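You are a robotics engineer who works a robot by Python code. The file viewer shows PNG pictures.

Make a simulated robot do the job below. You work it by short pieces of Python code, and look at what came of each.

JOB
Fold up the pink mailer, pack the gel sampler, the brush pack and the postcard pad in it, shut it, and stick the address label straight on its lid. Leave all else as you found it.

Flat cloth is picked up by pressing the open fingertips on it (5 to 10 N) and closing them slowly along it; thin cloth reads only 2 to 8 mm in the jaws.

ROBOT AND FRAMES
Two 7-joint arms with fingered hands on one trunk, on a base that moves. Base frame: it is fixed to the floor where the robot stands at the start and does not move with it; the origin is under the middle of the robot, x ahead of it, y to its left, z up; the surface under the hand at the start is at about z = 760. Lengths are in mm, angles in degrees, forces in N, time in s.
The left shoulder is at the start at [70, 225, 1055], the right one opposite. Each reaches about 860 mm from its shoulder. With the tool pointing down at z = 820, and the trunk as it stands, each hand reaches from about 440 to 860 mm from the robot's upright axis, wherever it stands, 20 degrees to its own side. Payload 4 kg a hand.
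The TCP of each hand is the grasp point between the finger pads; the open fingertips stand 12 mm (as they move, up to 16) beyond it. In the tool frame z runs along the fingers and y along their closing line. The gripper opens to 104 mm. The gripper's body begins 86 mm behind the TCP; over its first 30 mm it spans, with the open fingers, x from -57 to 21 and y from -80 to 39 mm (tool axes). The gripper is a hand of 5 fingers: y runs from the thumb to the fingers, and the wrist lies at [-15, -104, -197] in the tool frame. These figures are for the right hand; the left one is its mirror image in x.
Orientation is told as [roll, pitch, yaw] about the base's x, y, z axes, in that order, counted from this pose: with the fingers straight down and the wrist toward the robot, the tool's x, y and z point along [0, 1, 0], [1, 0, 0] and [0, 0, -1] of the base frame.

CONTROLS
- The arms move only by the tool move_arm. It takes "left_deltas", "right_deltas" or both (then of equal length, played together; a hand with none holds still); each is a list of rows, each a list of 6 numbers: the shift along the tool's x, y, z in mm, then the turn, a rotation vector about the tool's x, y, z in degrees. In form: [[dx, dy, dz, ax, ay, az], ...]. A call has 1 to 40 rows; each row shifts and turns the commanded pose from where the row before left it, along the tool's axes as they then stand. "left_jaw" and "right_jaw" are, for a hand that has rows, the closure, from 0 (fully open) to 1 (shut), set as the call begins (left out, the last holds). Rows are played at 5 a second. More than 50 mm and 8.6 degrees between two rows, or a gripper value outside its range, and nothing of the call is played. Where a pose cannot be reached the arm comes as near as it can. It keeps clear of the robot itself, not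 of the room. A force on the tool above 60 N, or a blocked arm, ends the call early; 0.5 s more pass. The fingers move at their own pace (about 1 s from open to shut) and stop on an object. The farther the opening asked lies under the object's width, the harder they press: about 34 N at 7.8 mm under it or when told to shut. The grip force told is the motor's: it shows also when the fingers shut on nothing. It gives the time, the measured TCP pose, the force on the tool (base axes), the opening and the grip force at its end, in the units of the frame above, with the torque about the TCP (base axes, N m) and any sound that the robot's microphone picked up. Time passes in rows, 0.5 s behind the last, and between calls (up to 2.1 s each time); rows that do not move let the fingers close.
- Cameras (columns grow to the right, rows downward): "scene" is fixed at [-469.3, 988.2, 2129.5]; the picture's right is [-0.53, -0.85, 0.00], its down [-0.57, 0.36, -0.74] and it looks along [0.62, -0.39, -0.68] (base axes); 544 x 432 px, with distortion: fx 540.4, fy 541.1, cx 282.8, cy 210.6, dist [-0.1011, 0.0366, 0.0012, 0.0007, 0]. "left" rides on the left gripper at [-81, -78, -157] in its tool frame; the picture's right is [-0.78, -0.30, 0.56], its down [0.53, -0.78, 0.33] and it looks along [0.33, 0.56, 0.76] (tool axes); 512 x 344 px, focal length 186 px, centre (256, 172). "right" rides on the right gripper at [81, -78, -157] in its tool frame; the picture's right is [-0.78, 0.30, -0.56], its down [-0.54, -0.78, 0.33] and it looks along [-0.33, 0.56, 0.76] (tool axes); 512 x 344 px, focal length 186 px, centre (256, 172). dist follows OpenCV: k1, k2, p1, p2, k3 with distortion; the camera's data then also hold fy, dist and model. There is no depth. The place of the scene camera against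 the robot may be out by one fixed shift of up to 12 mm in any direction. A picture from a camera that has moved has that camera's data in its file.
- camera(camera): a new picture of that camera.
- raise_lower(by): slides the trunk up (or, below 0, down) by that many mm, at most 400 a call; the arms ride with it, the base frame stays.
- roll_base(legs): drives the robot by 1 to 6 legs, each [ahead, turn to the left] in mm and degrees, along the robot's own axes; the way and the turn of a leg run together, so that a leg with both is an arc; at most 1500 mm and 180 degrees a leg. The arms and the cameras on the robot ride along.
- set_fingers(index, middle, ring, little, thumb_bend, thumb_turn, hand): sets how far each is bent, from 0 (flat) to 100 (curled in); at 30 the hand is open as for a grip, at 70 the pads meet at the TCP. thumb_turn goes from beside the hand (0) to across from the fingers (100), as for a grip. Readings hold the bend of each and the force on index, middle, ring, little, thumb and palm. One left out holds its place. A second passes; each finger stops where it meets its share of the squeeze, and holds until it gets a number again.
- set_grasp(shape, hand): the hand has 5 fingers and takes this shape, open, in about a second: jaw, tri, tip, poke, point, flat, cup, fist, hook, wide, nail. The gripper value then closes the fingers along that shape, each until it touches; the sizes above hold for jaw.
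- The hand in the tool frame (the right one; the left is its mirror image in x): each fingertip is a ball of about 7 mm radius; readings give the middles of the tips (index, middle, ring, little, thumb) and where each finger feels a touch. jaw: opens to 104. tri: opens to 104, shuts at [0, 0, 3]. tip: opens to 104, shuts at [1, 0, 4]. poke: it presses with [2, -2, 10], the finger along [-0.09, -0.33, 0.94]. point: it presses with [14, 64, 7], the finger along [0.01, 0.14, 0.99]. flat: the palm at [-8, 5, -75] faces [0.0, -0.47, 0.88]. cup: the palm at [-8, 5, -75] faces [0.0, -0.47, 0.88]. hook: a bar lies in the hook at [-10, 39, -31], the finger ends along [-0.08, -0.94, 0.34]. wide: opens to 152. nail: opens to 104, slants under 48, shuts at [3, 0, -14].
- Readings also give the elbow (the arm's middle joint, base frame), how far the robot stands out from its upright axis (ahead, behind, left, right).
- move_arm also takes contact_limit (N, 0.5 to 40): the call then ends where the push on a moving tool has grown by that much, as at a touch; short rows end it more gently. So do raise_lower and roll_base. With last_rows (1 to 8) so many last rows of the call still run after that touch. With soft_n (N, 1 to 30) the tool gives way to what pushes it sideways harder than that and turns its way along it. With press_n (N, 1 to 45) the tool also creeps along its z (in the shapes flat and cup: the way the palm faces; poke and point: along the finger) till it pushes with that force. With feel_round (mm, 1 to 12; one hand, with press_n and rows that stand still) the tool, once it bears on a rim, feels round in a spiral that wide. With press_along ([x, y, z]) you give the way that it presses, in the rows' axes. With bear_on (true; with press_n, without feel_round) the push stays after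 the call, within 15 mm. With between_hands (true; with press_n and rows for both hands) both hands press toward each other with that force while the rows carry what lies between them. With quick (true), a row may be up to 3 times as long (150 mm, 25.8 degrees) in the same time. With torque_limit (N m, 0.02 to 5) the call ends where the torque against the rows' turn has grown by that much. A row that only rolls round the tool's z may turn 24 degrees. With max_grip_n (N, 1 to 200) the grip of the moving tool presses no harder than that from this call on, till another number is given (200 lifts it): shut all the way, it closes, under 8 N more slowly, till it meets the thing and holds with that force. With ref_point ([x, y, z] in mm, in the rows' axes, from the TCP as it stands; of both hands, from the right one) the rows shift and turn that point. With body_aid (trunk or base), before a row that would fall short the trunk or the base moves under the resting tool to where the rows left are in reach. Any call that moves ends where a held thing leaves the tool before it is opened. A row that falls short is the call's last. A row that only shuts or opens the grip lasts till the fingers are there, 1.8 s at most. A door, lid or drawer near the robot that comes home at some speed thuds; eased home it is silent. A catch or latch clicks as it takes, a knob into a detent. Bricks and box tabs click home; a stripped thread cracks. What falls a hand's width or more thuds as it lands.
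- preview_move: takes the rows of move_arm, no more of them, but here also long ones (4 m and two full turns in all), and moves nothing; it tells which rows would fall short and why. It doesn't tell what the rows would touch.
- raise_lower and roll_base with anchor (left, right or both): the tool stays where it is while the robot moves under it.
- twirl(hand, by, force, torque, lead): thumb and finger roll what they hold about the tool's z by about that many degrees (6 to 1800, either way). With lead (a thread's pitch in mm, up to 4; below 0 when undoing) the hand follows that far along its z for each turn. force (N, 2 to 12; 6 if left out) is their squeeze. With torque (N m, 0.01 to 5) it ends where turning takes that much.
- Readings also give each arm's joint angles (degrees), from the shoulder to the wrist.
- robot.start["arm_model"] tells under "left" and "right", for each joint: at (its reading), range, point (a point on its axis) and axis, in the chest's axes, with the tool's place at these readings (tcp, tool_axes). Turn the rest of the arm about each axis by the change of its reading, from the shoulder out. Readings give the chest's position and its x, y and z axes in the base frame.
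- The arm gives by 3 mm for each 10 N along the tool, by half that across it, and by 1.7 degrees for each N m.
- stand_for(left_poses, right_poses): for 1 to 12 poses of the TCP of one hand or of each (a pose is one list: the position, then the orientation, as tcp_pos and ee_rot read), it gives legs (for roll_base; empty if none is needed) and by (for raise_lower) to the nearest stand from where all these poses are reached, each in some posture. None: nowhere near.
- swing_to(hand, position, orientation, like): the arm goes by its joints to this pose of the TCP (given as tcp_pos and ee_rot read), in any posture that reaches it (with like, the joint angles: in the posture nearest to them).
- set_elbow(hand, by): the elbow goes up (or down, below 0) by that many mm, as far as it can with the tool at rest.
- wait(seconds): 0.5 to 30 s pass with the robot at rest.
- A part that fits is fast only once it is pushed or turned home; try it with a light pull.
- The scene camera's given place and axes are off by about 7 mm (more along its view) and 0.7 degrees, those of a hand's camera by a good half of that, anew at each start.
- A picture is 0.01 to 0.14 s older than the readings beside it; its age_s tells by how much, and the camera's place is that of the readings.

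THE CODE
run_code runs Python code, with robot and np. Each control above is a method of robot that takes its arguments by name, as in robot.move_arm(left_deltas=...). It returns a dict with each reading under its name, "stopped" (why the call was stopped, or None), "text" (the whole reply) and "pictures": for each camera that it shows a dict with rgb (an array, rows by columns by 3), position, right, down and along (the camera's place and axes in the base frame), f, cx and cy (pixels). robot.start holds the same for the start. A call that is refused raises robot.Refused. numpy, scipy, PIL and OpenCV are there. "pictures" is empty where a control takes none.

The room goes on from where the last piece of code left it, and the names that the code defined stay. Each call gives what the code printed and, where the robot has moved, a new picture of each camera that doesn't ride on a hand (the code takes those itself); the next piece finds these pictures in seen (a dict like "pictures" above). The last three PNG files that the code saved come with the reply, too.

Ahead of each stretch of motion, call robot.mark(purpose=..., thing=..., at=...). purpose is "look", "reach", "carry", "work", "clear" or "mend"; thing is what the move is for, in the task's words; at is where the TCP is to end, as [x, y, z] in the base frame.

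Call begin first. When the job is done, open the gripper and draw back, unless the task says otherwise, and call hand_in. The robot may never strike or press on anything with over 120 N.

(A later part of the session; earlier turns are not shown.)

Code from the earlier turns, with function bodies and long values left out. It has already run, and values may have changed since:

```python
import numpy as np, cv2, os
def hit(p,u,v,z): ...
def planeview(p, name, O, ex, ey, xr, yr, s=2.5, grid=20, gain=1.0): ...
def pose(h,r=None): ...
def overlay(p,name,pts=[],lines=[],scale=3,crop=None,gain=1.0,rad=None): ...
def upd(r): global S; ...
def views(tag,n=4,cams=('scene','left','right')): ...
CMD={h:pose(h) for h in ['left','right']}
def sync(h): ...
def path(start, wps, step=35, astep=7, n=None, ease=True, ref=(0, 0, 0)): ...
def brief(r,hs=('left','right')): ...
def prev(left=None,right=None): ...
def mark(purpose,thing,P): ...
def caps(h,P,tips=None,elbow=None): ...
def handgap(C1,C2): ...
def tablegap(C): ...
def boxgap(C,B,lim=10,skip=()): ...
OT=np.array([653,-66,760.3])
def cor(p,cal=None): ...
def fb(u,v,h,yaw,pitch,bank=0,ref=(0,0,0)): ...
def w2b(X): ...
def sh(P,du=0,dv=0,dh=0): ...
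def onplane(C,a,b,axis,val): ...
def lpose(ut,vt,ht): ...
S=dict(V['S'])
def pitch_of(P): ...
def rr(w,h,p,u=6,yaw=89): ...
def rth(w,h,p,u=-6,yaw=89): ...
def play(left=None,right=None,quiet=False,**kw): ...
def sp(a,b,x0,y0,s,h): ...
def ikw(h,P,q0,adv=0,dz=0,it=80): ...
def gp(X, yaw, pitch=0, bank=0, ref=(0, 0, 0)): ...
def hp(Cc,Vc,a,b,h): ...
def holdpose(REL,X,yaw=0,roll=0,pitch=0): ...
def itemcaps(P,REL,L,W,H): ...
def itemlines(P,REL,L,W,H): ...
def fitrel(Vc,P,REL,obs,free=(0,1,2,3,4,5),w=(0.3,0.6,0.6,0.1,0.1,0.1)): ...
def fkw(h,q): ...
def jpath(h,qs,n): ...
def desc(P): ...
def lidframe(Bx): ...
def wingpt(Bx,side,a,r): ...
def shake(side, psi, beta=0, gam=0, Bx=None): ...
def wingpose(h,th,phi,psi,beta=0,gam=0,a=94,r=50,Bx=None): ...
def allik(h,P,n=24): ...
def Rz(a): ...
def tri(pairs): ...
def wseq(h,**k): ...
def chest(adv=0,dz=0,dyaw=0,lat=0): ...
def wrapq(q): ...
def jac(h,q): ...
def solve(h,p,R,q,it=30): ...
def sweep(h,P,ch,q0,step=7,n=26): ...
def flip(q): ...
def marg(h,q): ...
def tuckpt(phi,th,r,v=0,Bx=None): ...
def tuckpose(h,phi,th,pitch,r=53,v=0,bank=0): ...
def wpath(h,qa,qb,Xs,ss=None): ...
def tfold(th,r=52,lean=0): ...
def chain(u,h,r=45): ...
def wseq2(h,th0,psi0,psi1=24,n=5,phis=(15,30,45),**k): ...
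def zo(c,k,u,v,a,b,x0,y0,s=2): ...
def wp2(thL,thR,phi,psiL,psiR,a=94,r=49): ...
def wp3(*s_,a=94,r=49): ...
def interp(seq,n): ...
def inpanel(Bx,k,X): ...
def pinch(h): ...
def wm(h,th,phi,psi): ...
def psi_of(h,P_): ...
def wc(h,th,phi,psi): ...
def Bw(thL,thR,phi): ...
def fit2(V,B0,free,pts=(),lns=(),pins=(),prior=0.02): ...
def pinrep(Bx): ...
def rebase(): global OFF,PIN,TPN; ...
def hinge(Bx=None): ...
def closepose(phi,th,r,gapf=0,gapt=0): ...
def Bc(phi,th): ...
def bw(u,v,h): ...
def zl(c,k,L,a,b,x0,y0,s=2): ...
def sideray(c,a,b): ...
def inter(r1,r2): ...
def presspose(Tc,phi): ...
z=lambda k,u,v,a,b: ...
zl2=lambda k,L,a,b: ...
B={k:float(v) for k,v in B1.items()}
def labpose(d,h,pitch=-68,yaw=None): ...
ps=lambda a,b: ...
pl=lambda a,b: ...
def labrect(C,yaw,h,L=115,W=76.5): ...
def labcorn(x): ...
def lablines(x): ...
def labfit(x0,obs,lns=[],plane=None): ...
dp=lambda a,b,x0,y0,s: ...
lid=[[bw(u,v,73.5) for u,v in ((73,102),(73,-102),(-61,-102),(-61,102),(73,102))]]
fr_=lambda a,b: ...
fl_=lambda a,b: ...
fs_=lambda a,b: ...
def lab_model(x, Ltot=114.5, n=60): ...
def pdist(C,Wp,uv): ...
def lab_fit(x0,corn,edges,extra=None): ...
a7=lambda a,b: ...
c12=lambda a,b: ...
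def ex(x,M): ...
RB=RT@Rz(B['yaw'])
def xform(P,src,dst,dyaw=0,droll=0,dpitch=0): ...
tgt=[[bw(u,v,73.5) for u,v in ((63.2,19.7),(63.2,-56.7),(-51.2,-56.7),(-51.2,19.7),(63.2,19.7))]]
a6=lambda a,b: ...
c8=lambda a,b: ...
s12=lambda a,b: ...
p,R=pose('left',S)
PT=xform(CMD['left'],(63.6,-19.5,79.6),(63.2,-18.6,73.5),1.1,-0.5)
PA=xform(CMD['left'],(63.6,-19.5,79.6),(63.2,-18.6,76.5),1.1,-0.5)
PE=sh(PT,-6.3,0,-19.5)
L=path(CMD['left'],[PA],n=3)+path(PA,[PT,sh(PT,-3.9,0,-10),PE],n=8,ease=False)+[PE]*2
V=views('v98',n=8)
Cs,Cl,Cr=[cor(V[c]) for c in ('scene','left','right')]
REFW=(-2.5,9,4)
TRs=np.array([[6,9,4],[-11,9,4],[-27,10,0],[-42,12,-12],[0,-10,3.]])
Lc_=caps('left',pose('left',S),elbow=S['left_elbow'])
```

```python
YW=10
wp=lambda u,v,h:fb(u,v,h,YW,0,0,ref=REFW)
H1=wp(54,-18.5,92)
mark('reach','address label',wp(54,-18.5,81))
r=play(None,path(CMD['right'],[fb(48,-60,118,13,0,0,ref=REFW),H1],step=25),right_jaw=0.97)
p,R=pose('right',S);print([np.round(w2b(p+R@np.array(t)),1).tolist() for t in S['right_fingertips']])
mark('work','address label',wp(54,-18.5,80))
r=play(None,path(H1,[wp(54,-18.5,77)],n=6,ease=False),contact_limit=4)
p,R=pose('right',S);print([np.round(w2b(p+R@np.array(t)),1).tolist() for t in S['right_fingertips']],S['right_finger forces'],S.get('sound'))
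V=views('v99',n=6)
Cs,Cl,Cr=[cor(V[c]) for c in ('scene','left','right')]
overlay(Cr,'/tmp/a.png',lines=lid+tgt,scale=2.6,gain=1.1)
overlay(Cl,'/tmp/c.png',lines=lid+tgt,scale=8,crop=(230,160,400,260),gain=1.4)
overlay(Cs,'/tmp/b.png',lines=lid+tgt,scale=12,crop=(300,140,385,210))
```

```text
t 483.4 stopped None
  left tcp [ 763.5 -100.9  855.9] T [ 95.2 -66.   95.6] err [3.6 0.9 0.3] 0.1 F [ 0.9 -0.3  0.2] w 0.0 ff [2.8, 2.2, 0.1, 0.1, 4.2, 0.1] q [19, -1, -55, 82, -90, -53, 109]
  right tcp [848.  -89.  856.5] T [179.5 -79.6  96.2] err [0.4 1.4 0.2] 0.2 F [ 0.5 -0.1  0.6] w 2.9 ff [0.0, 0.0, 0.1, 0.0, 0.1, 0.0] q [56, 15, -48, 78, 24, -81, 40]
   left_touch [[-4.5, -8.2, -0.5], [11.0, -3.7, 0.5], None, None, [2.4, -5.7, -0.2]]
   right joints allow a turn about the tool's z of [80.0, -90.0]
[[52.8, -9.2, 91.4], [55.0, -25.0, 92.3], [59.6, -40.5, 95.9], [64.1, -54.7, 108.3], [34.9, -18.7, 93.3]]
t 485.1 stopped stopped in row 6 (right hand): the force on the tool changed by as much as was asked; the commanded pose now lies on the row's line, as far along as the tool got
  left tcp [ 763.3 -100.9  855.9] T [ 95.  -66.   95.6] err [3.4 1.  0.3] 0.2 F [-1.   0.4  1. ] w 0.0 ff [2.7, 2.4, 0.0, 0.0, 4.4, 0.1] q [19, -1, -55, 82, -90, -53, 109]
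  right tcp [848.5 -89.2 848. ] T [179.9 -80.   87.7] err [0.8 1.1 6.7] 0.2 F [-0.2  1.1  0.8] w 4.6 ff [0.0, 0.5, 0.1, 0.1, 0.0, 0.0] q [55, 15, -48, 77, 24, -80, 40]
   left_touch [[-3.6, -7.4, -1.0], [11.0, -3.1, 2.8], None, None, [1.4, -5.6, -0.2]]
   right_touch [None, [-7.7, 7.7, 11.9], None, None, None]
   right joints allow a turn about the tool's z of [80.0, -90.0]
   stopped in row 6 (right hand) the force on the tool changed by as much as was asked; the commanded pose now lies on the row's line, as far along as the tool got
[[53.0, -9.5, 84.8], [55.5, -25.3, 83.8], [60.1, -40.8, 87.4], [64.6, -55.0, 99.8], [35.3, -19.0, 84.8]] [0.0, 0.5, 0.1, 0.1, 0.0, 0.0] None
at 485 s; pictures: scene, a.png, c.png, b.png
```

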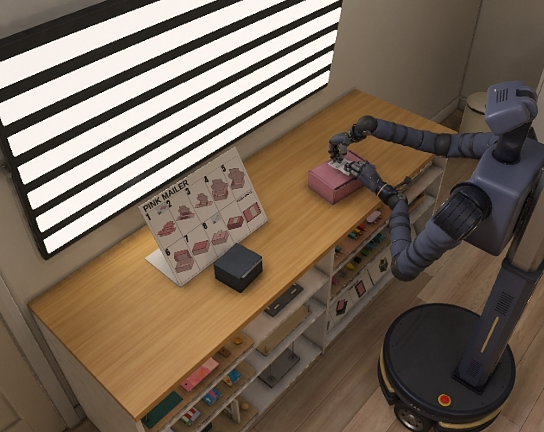

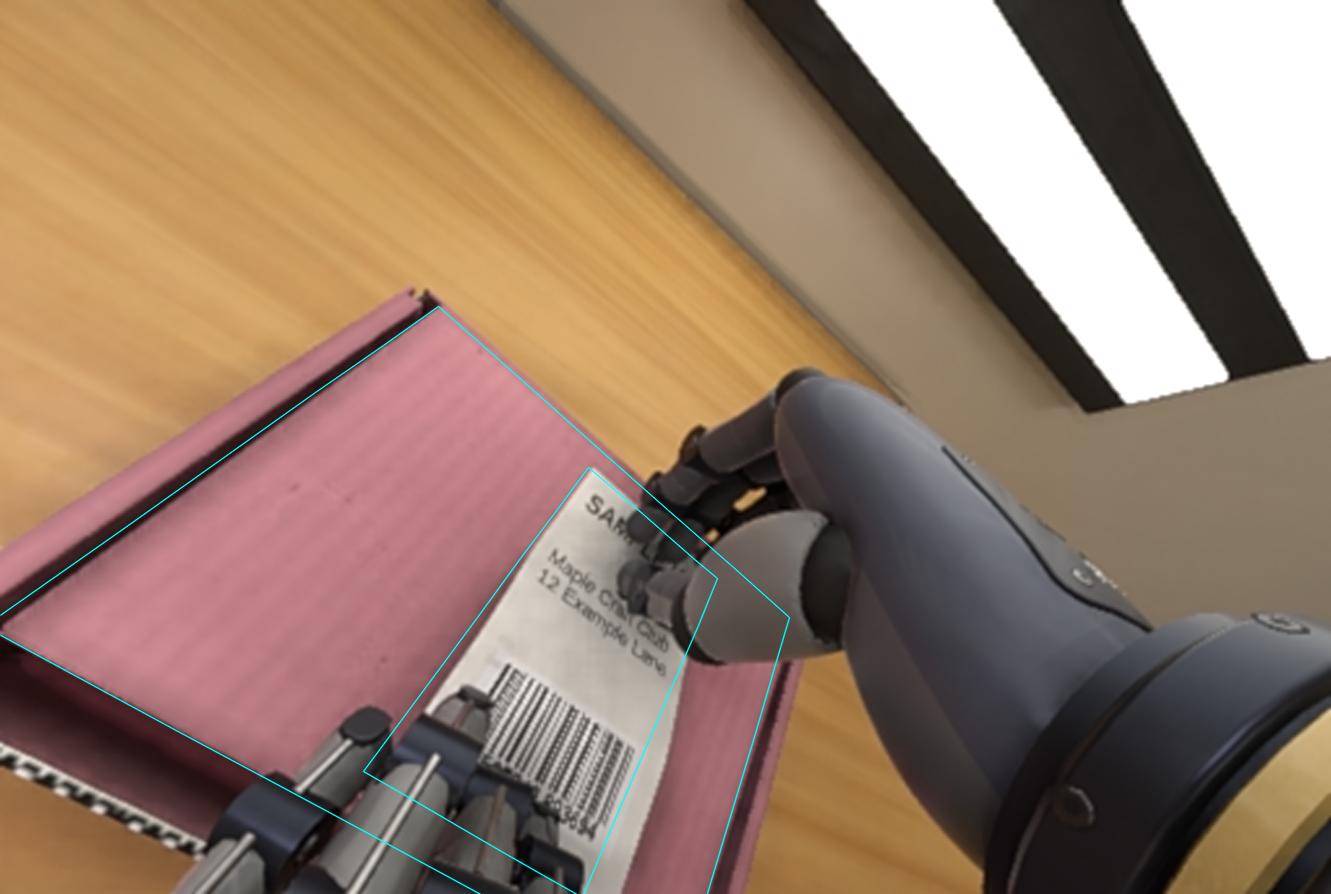

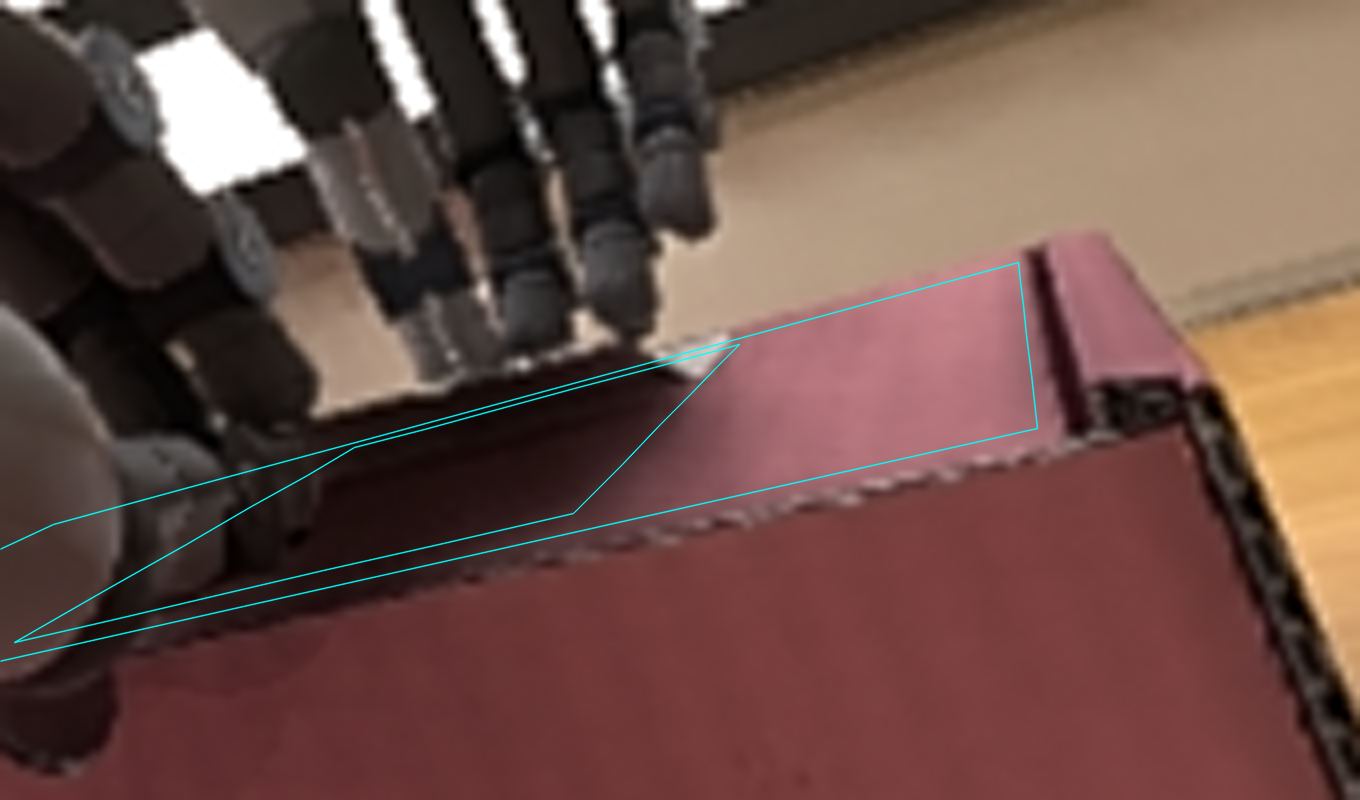

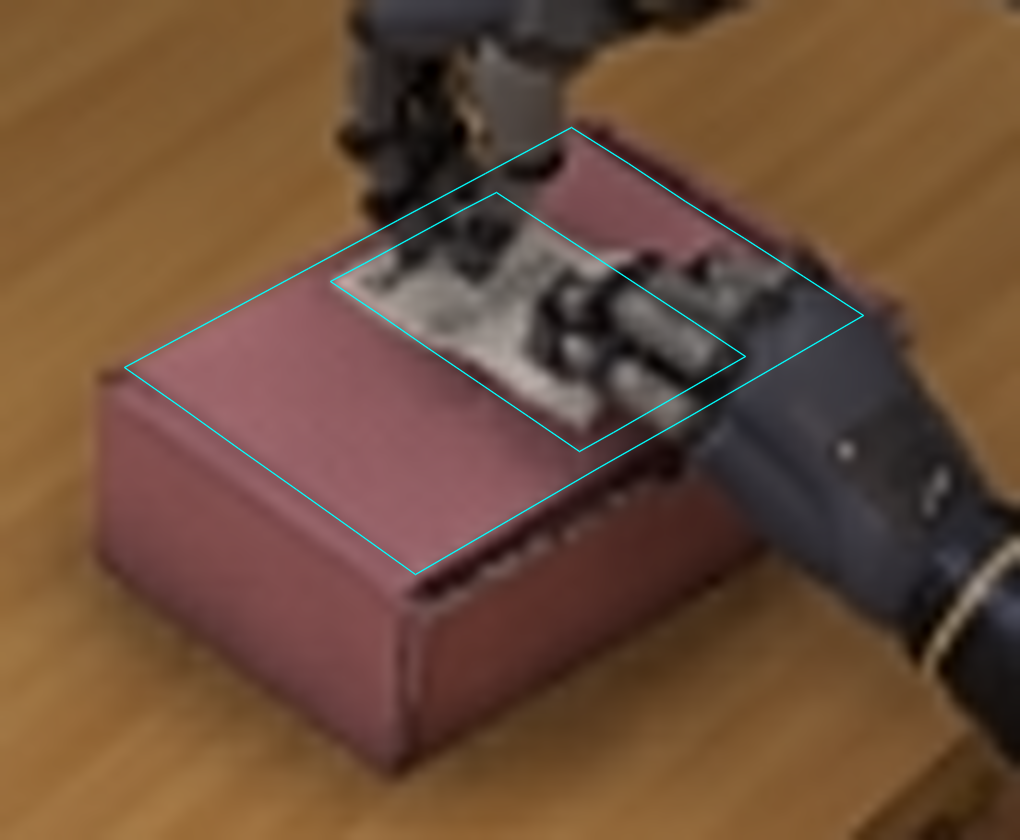

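```python
mark('work','address label',sh(pose('right',S),0,0,-2))
r=upd(robot.move_arm(right_deltas=[[0]*6]*4,press_n=5,bear_on=True));brief(r);sync('right')
p,R=pose('right',S);print([np.round(w2b(p+R@np.array(t)),1).tolist() for t in S['right_fingertips']],S['right_finger forces'],S.get('sound'))
if sum(S['right_finger forces'][:5])>2.5:
    LW1=sh(CMD['left'],-55,0,2)
    mark('clear','address label',sh(CMD['left'],-130,110,45))
    r=upd(robot.set_fingers(hand='left',index=56,middle=56));brief(r)
    print(S['left_fingertips'],S['left_finger forces'],S['right_finger forces'])
V=views('v100',n=6)
Cs,Cl,Cr=[cor(V[c]) for c in ('scene','left','right')]
overlay(Cr,'/tmp/a.png',lines=lid+tgt,scale=6,crop=(120,160,330,344),gain=1.1)
overlay(Cl,'/tmp/c.png',lines=[],scale=8,crop=(230,160,400,260),gain=2)
overlay(Cs,'/tmp/b.png',lines=lid+tgt,scale=12,crop=(300,140,385,210))
```

```text
t 486.1 stopped None
  left tcp [ 763.2 -100.9  856. ] T [ 95.  -65.9  95.7] err [-0.1  0.   0.1] 0.1 F [-0.2  0.4 -0.3] w 0.0 ff [2.9, 2.1, 0.1, 0.0, 4.4, 0.0] q [19, -1, -55, 82, -90, -53, 109]
  right tcp [848.  -88.9 848.1] T [179.5 -79.5  87.8] err [-0.4  0.4  0.1] 0.3 F [ 1.1 -0.1  4.1] w 2.9 ff [4.2, 0.1, 0.0, 0.0, 0.1, 0.0] q [55, 15, -48, 78, 24, -80, 40]
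   left_mean force [-0.16, -0.07, -0.2]
   left_touch [[-3.5, -7.3, -0.5], [10.6, -3.2, 1.2], None, None, [2.1, -5.7, -0.3]]
   right_mean force [0.46, -0.11, 3.08]
   right_still pressing with 5
   right_touch [[9.3, 9.5, 12.3], None, None, None, None]
   right joints allow a turn about the tool's z of [80.0, -90.0]
[[53.0, -8.1, 84.2], [55.1, -24.9, 84.0], [59.6, -40.4, 87.5], [64.1, -54.7, 99.9], [34.9, -18.6, 84.8]] [4.2, 0.1, 0.0, 0.0, 0.1, 0.0] None
t 487.3 stopped None
  left tcp [ 763.5 -100.1  855.6] T [ 95.5 -65.3  95.3] err [ 0.4  0.7 -0.3] 0.2 F [ 1.   1.4 -0.2] w 1.3 ff [0.0, 0.0, 0.0, 0.0, 0.8, 0.0] q [19, -1, -55, 82, -90, -53, 109]
  right tcp [848.1 -88.7 847.6] T [179.7 -79.4  87.3] err [ 0.2  0.2 -0.5] 0.1 F [ 0.4 -0.8  3.9] w 7.3 ff [4.2, 0.2, 0.1, 0.1, 0.1, 0.0] q [55, 15, -48, 78, 24, -80, 40]
   left_mean force [0.59, 0.92, -0.15]
   left_touch [None, None, None, None, [-0.9, 1.9, 0.9]]
   right_mean force [0.37, -0.02, 4.56]
   right_still pressing with 5
   right_touch [[9.6, 9.1, 12.0], None, None, None, None]
[[-5.6, 9.8, 0.5], [10.6, 13.1, 1.0], [27.1, 28.7, 0.3], [42.0, 31.1, -12.5], [0.7, -4.7, 1.9]] [0.0, 0.0, 0.0, 0.0, 0.8, 0.0] [4.2, 0.2, 0.1, 0.1, 0.1, 0.0]
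at 487 s; pictures: scene, a.png, c.png, b.png
```

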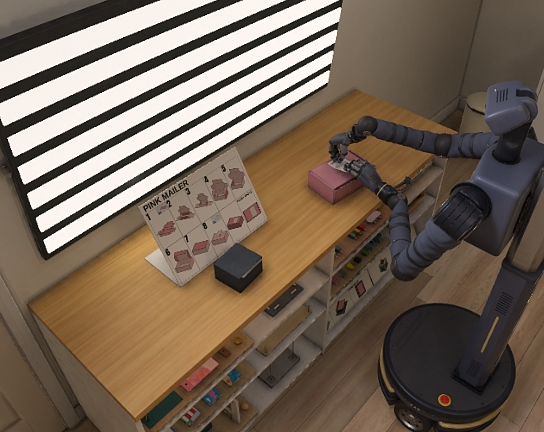

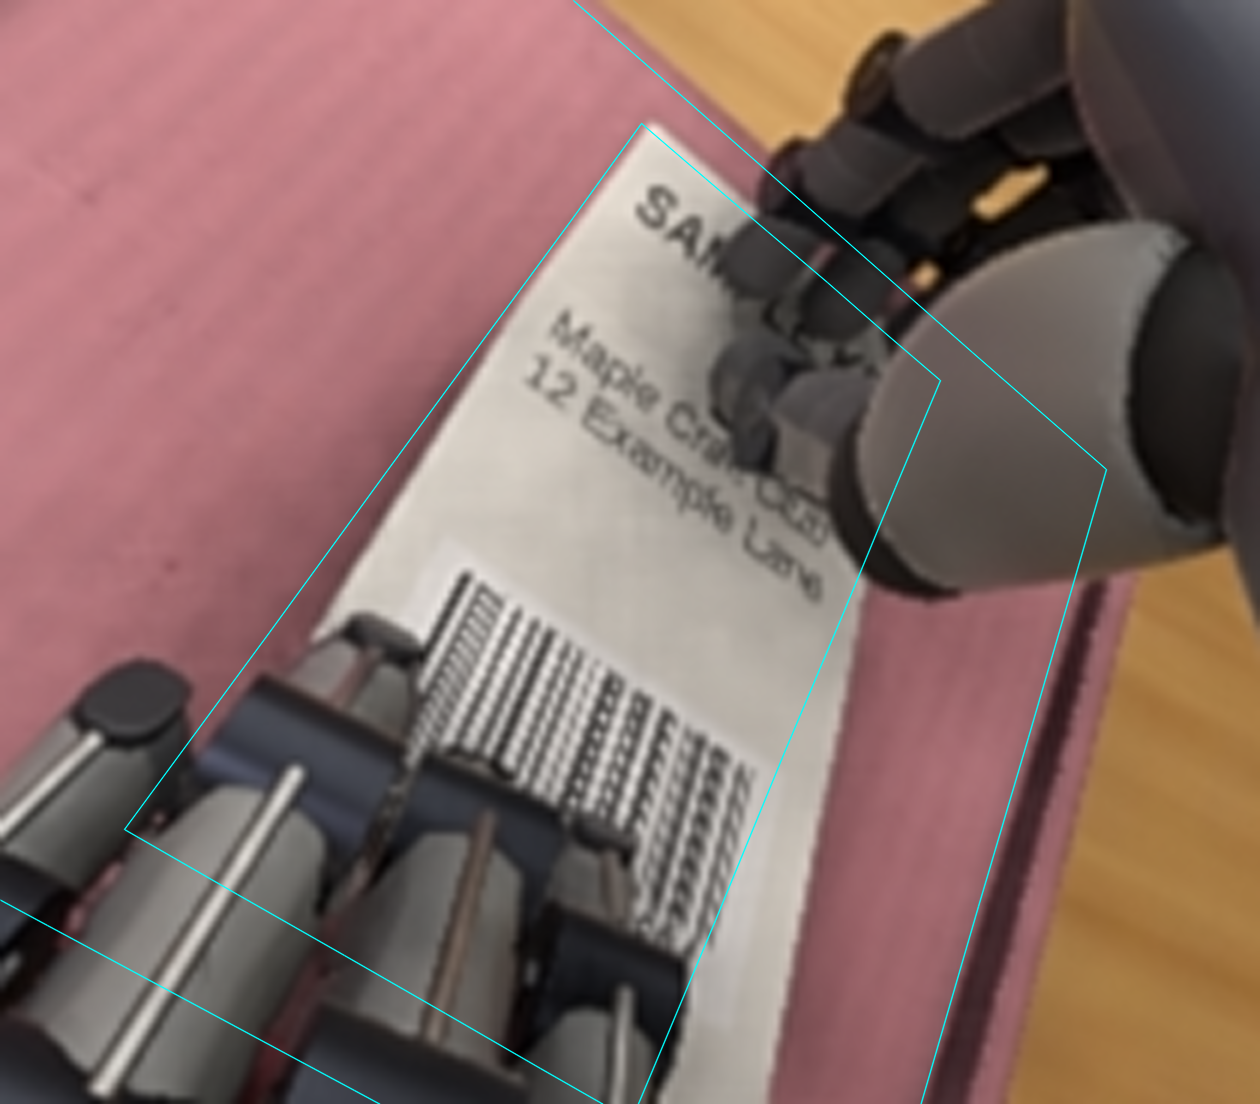

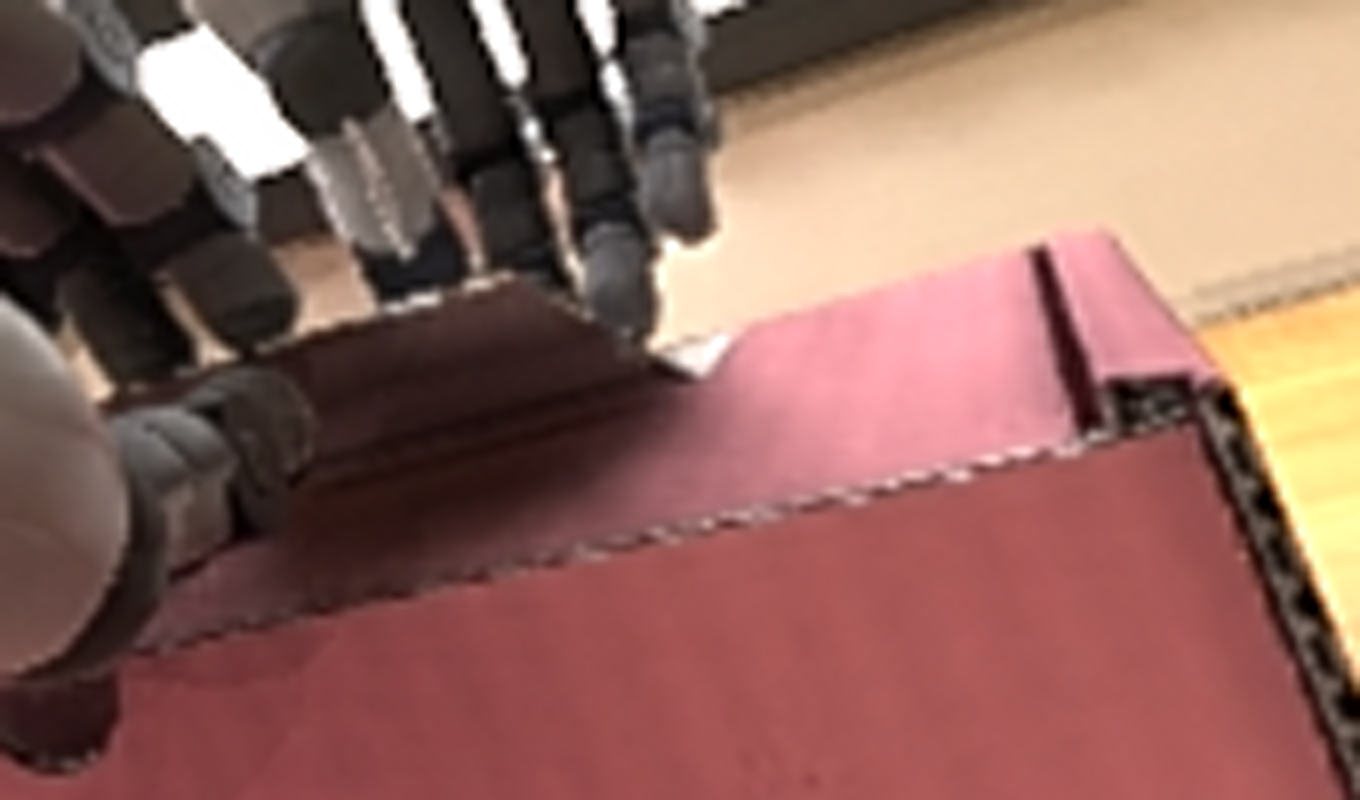

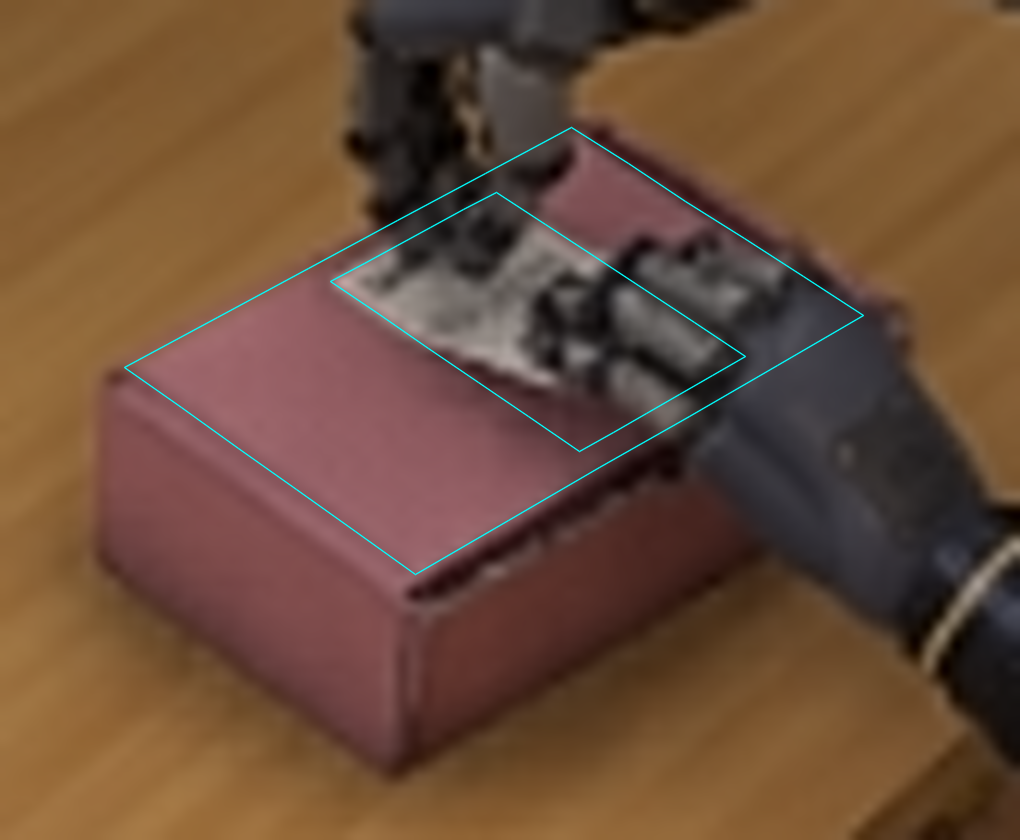

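```python
P0=CMD['left']
r=play(path(P0,[sh(P0,-8,0,-3),sh(P0,-28,0,-3)],n=7,ease=False),contact_limit=4)
print(S['left_fingertips'],S['left_finger forces'],S['right_finger forces'],S.get('sound'))
V=views('v101',n=6)
Cs,Cl,Cr=[cor(V[c]) for c in ('scene','left','right')]
overlay(Cr,'/tmp/a.png',lines=lid+tgt,scale=6,crop=(120,160,330,344),gain=1.1)
overlay(Cl,'/tmp/c.png',lines=[],scale=8,crop=(230,160,400,260),gain=2)
overlay(Cs,'/tmp/b.png',lines=lid+tgt,scale=12,crop=(300,140,385,210))
```

```text
t 489.3 stopped None
  left tcp [ 736.  -105.4  853. ] T [ 67.6 -62.2  92.7] err [ 0.3 -0.5  0.1] 0.1 F [ 1.  -0.6  0.1] w 17.9 ff [0.0, 0.1, 0.1, 0.1, 0.1, 0.0] q [16, 1, -57, 87, -91, -55, 107]
  right tcp [847.  -87.9 848.2] T [178.8 -78.3  87.9] err [-0.7  1.3  0.1] 0.0 F [-0.9  0.5  6. ] w 3.7 ff [4.1, 1.5, 0.0, 0.0, 0.0, 0.0] q [55, 15, -48, 78, 24, -80, 40]
   right_still pressing with 5
   right_touch [[8.6, 10.1, 12.3], [-6.7, 7.6, 11.9], None, None, None]
   left joints allow a turn about the tool's z of [180.0, -20.0]
[[-5.3, 24.7, 4.2], [11.3, 25.3, 4.1], [27.1, 28.7, 0.3], [42.0, 31.1, -12.5], [1.1, -6.6, 2.4]] [0.0, 0.1, 0.1, 0.1, 0.1, 0.0] [4.1, 1.5, 0.0, 0.0, 0.0, 0.0] None
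at 489 s; pictures: scene, a.png, c.png, b.png
```

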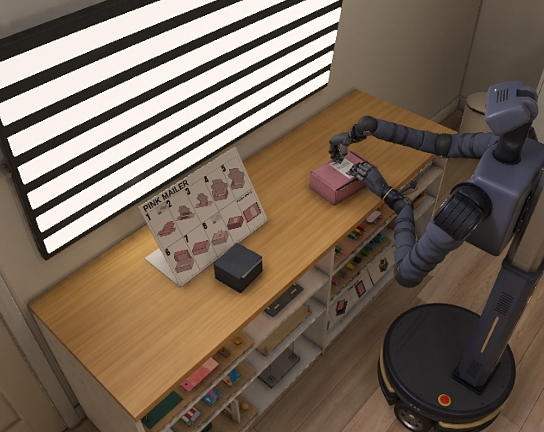

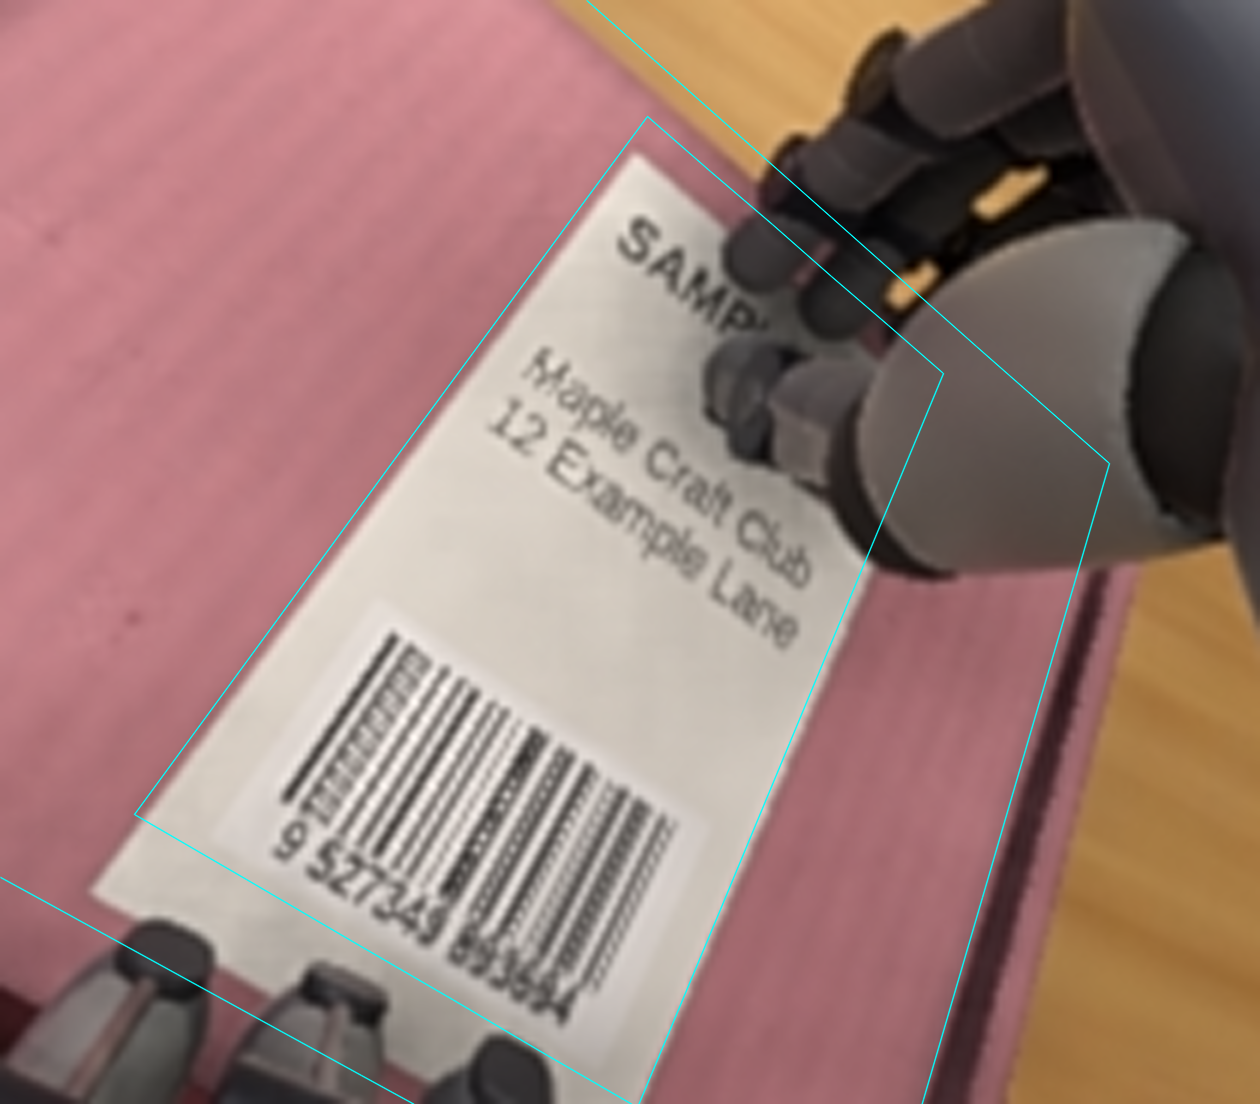

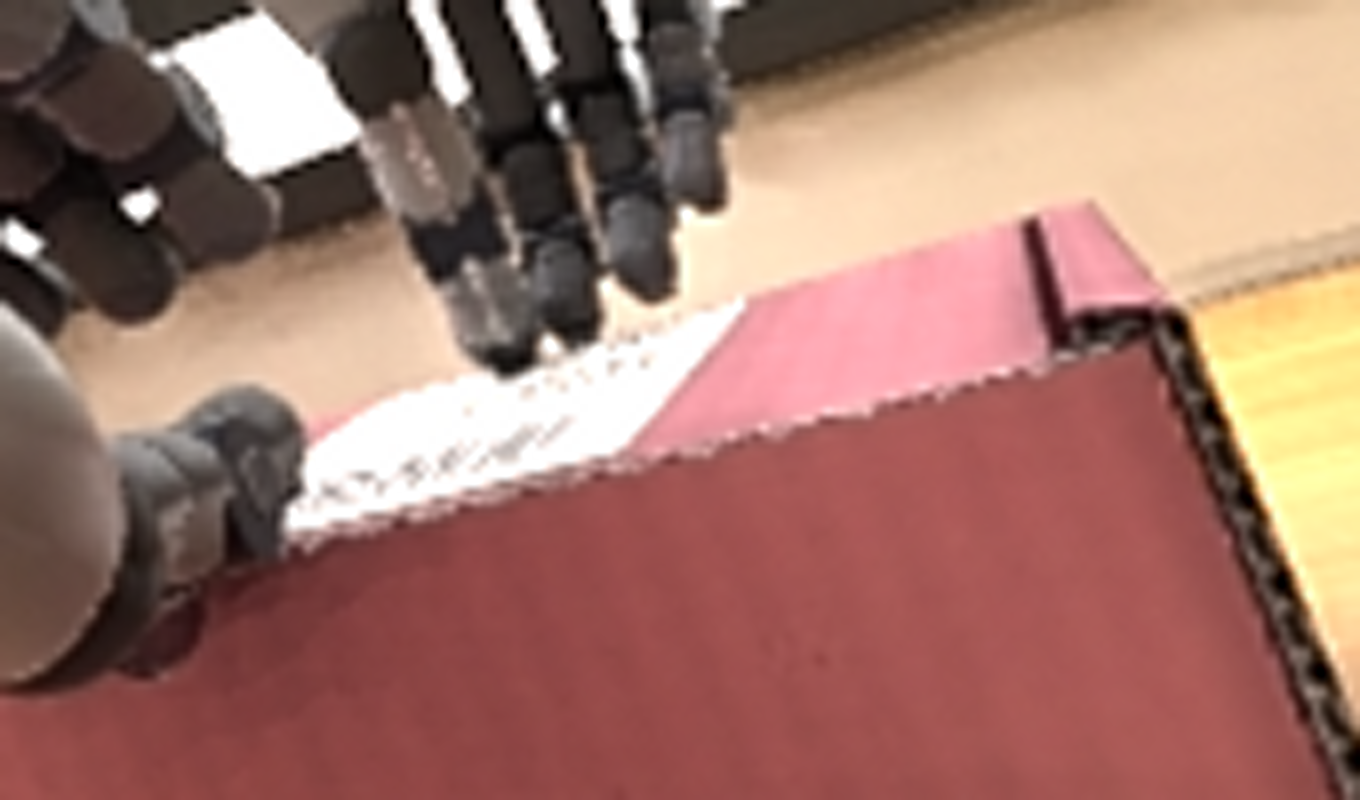

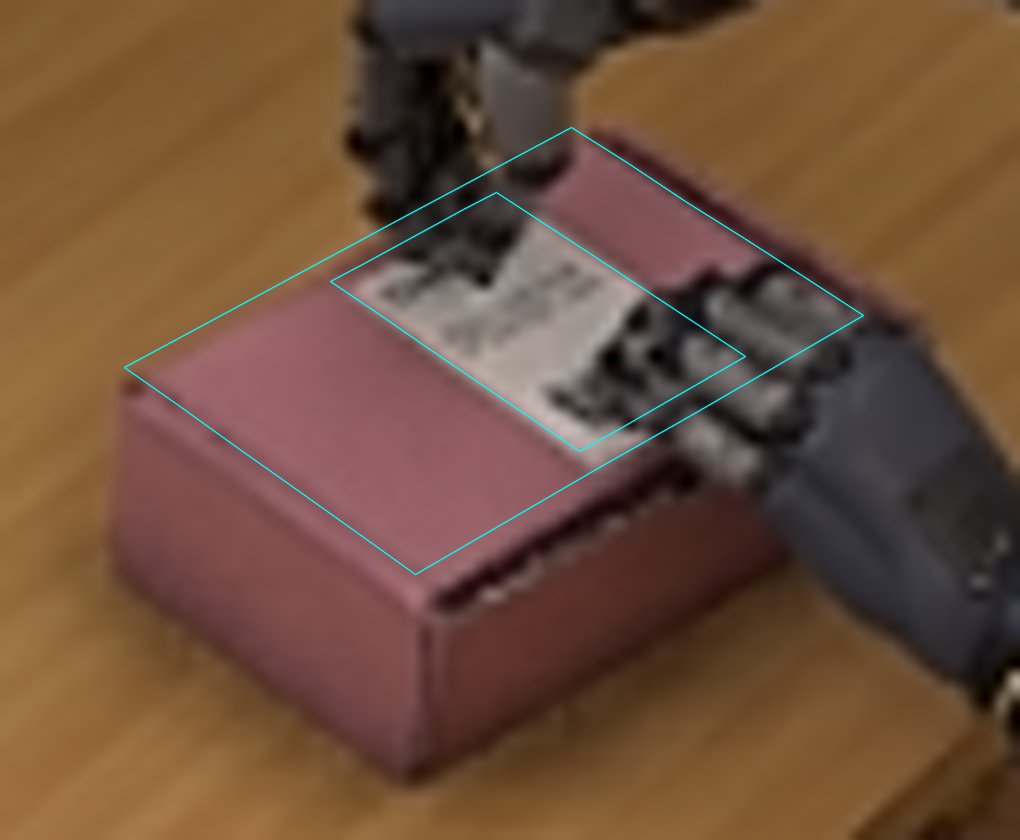

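```python
planeview(Cr,'/tmp/a.png',bw(0,0,75),RB[:,0],RB[:,1],(-100,90),(-130,130),s=5,grid=10,gain=1.1)
planeview(Cs,'/tmp/b.png',bw(0,0,75),RB[:,0],RB[:,1],(-100,90),(-130,130),s=4,grid=20,gain=1.2)
print('scene foot',np.round(w2b(hit(Cs,*s12(412,790),OT[2])),1),np.round(w2b(hit(Cs,*s12(110,560),OT[2])),1),' before',np.round(w2b(hit(Cs,*s12(397,782),OT[2])),1),np.round(w2b(hit(Cs,*s12(97,558),OT[2])),1))
```

```text
scene foot [-77.2 111.9   0. ] [ 67.5 109.5   0. ]  before [-71.4 112.9   0. ] [ 71.  112.1   0. ]
at 489 s; pictures: a.png, b.png
```

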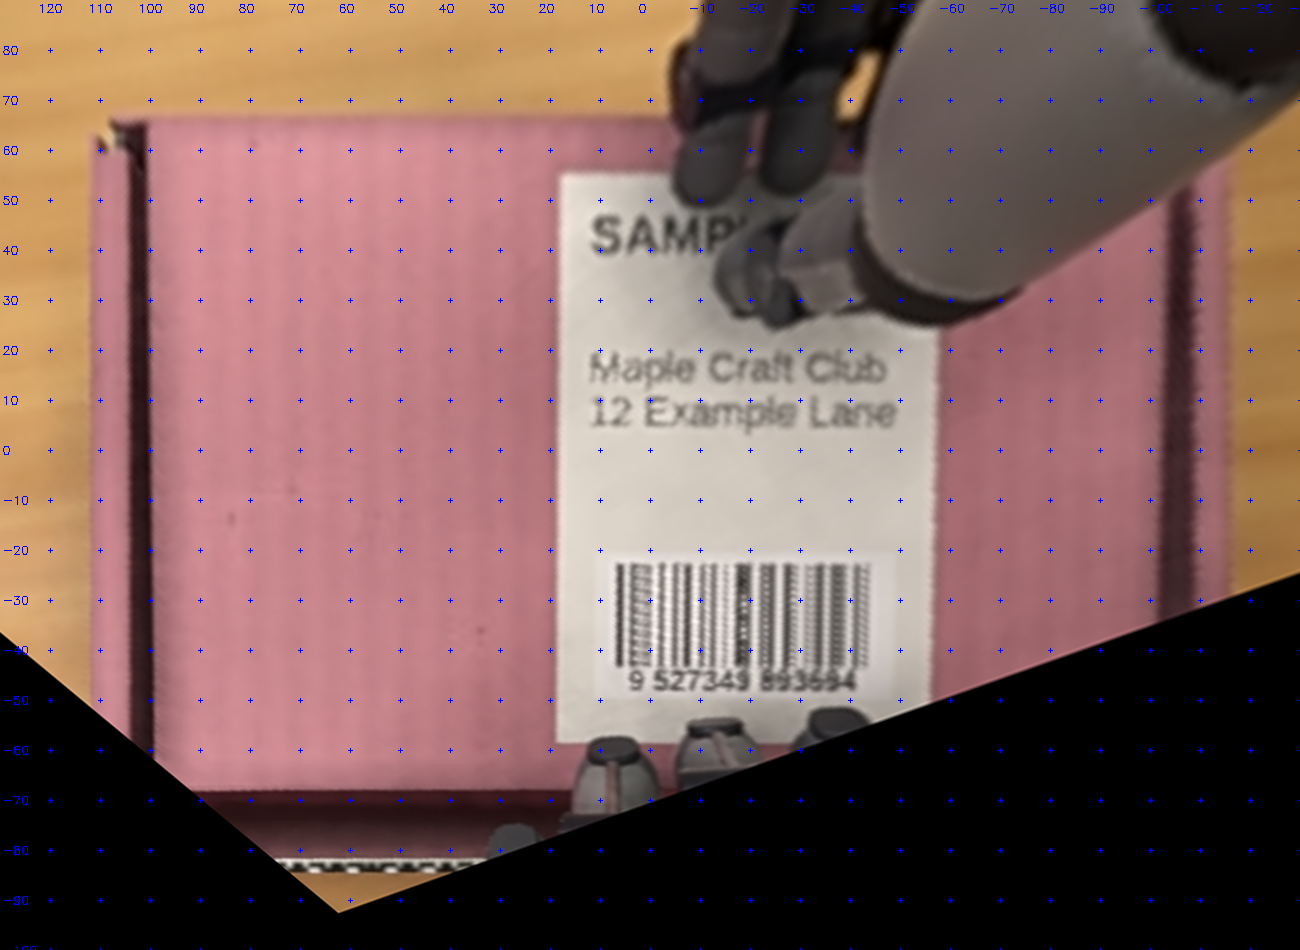

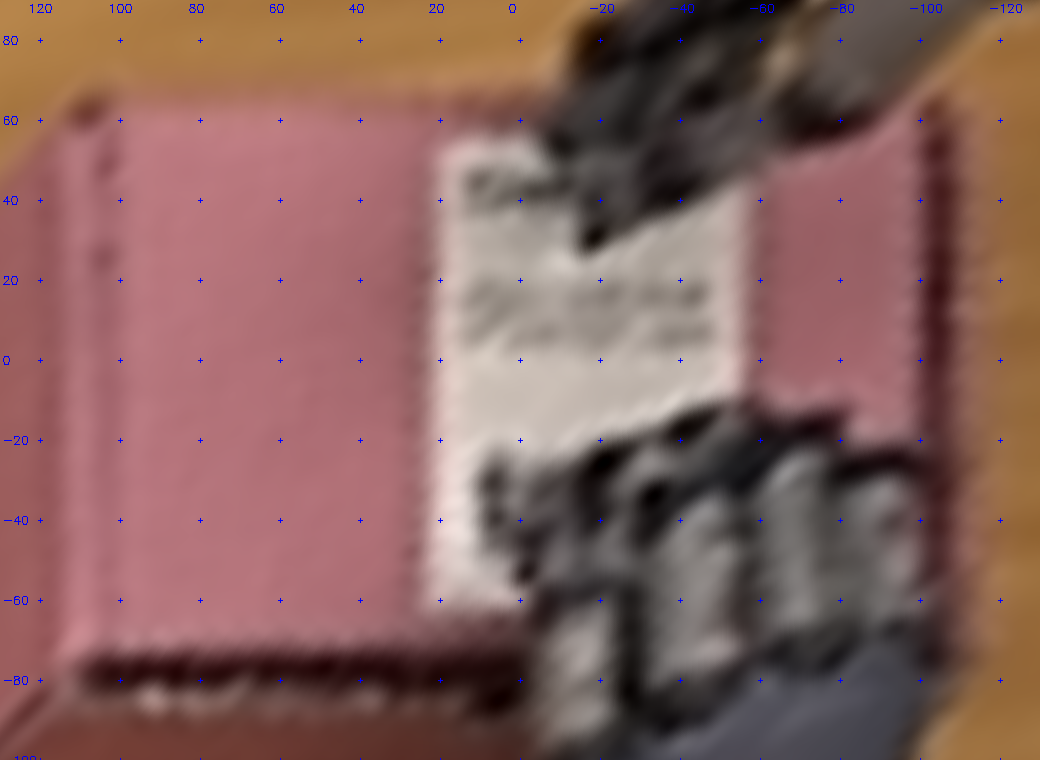

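```python
LA=fb(-125,95,130,0,-64,-3,ref=(0,0,3))
P0=CMD['left']
mark('clear','address label',LA)
r=play(path(P0,[sh(P0,-30,15,12),LA],step=26))
sync('right');Q0=CMD['right']
mark('work','address label',sh(Q0,-105,0,0))
r=play(None,path(Q0,[sh(Q0,-36,-1,0)],n=6,ease=False),press_n=4.5);sync('right')
p,R=pose('right',S);print([np.round(w2b(p+R@np.array(t)),1).tolist() for t in S['right_fingertips']],S['right_finger forces'],S.get('sound'))
V=views('v102',n=6)
Cs,Cl,Cr=[cor(V[c]) for c in ('scene','left','right')]
planeview(Cr,'/tmp/a.png',bw(0,0,75),RB[:,0],RB[:,1],(-120,90),(-130,130),s=4.5,grid=10,gain=1.1)
overlay(Cl,'/tmp/c.png',lines=[],scale=5,crop=(240,120,500,320),gain=1.3)
```

```text
t 491.4 stopped None
  left tcp [658.8  -3.9 893.1] T [ 23.9  57.6 132.8] err [-2.2  0.8  1.5] 0.3 F [ 0.   0.7 -0.7] w 17.9 ff [0.1, 0.0, 0.0, 0.0, 0.1, 0.0] q [8, 24, -49, 117, -71, -45, 86]
  right tcp [846.9 -87.8 848.2] T [178.8 -78.2  87.9] err [-0.7  1.4  0.1] 0.1 F [-1.4 -0.7  4. ] w 3.7 ff [4.7, 0.1, 0.1, 0.1, 0.1, 0.1] q [55, 15, -48, 78, 24, -80, 40]
   right_still pressing with 5
   right_touch [[9.5, 11.2, 12.1], None, None, None, None]
   left joints allow a turn about the tool's z of [220.0, -60.0]
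t 493.1 stopped None
  left tcp [661.5  -4.7 890.4] T [ 26.2  56.  130.1] err [ 0.2 -0.7 -1.2] 0.3 F [ 0.2 -0.9 -0.4] w 17.9 ff [0.1, 0.0, 0.1, 0.1, 0.0, 0.0] q [8, 24, -50, 117, -71, -45, 87]
  right tcp [813.5 -94.4 846.2] T [144.9 -74.6  85.9] err [ 1.9 -1.  -2. ] 0.1 F [ 0.1 -0.7  3.3] w 3.9 ff [2.9, 0.6, 0.1, 0.0, 0.4, 0.1] q [51, 17, -48, 87, 22, -84, 44]
   right_touch [[9.2, 9.3, 12.2], [-7.2, 7.6, 12.4], None, None, [3.2, -12.6, 12.7]]
   right joints allow a turn about the tool's z of [80.0, -110.0]
[[17.1, -8.7, 81.4], [19.9, -25.8, 81.9], [24.7, -40.9, 85.6], [29.2, -55.1, 98.0], [0.1, -18.7, 83.2]] [2.9, 0.6, 0.1, 0.0, 0.4, 0.1] None
at 493 s; pictures: scene, a.png, c.png
```

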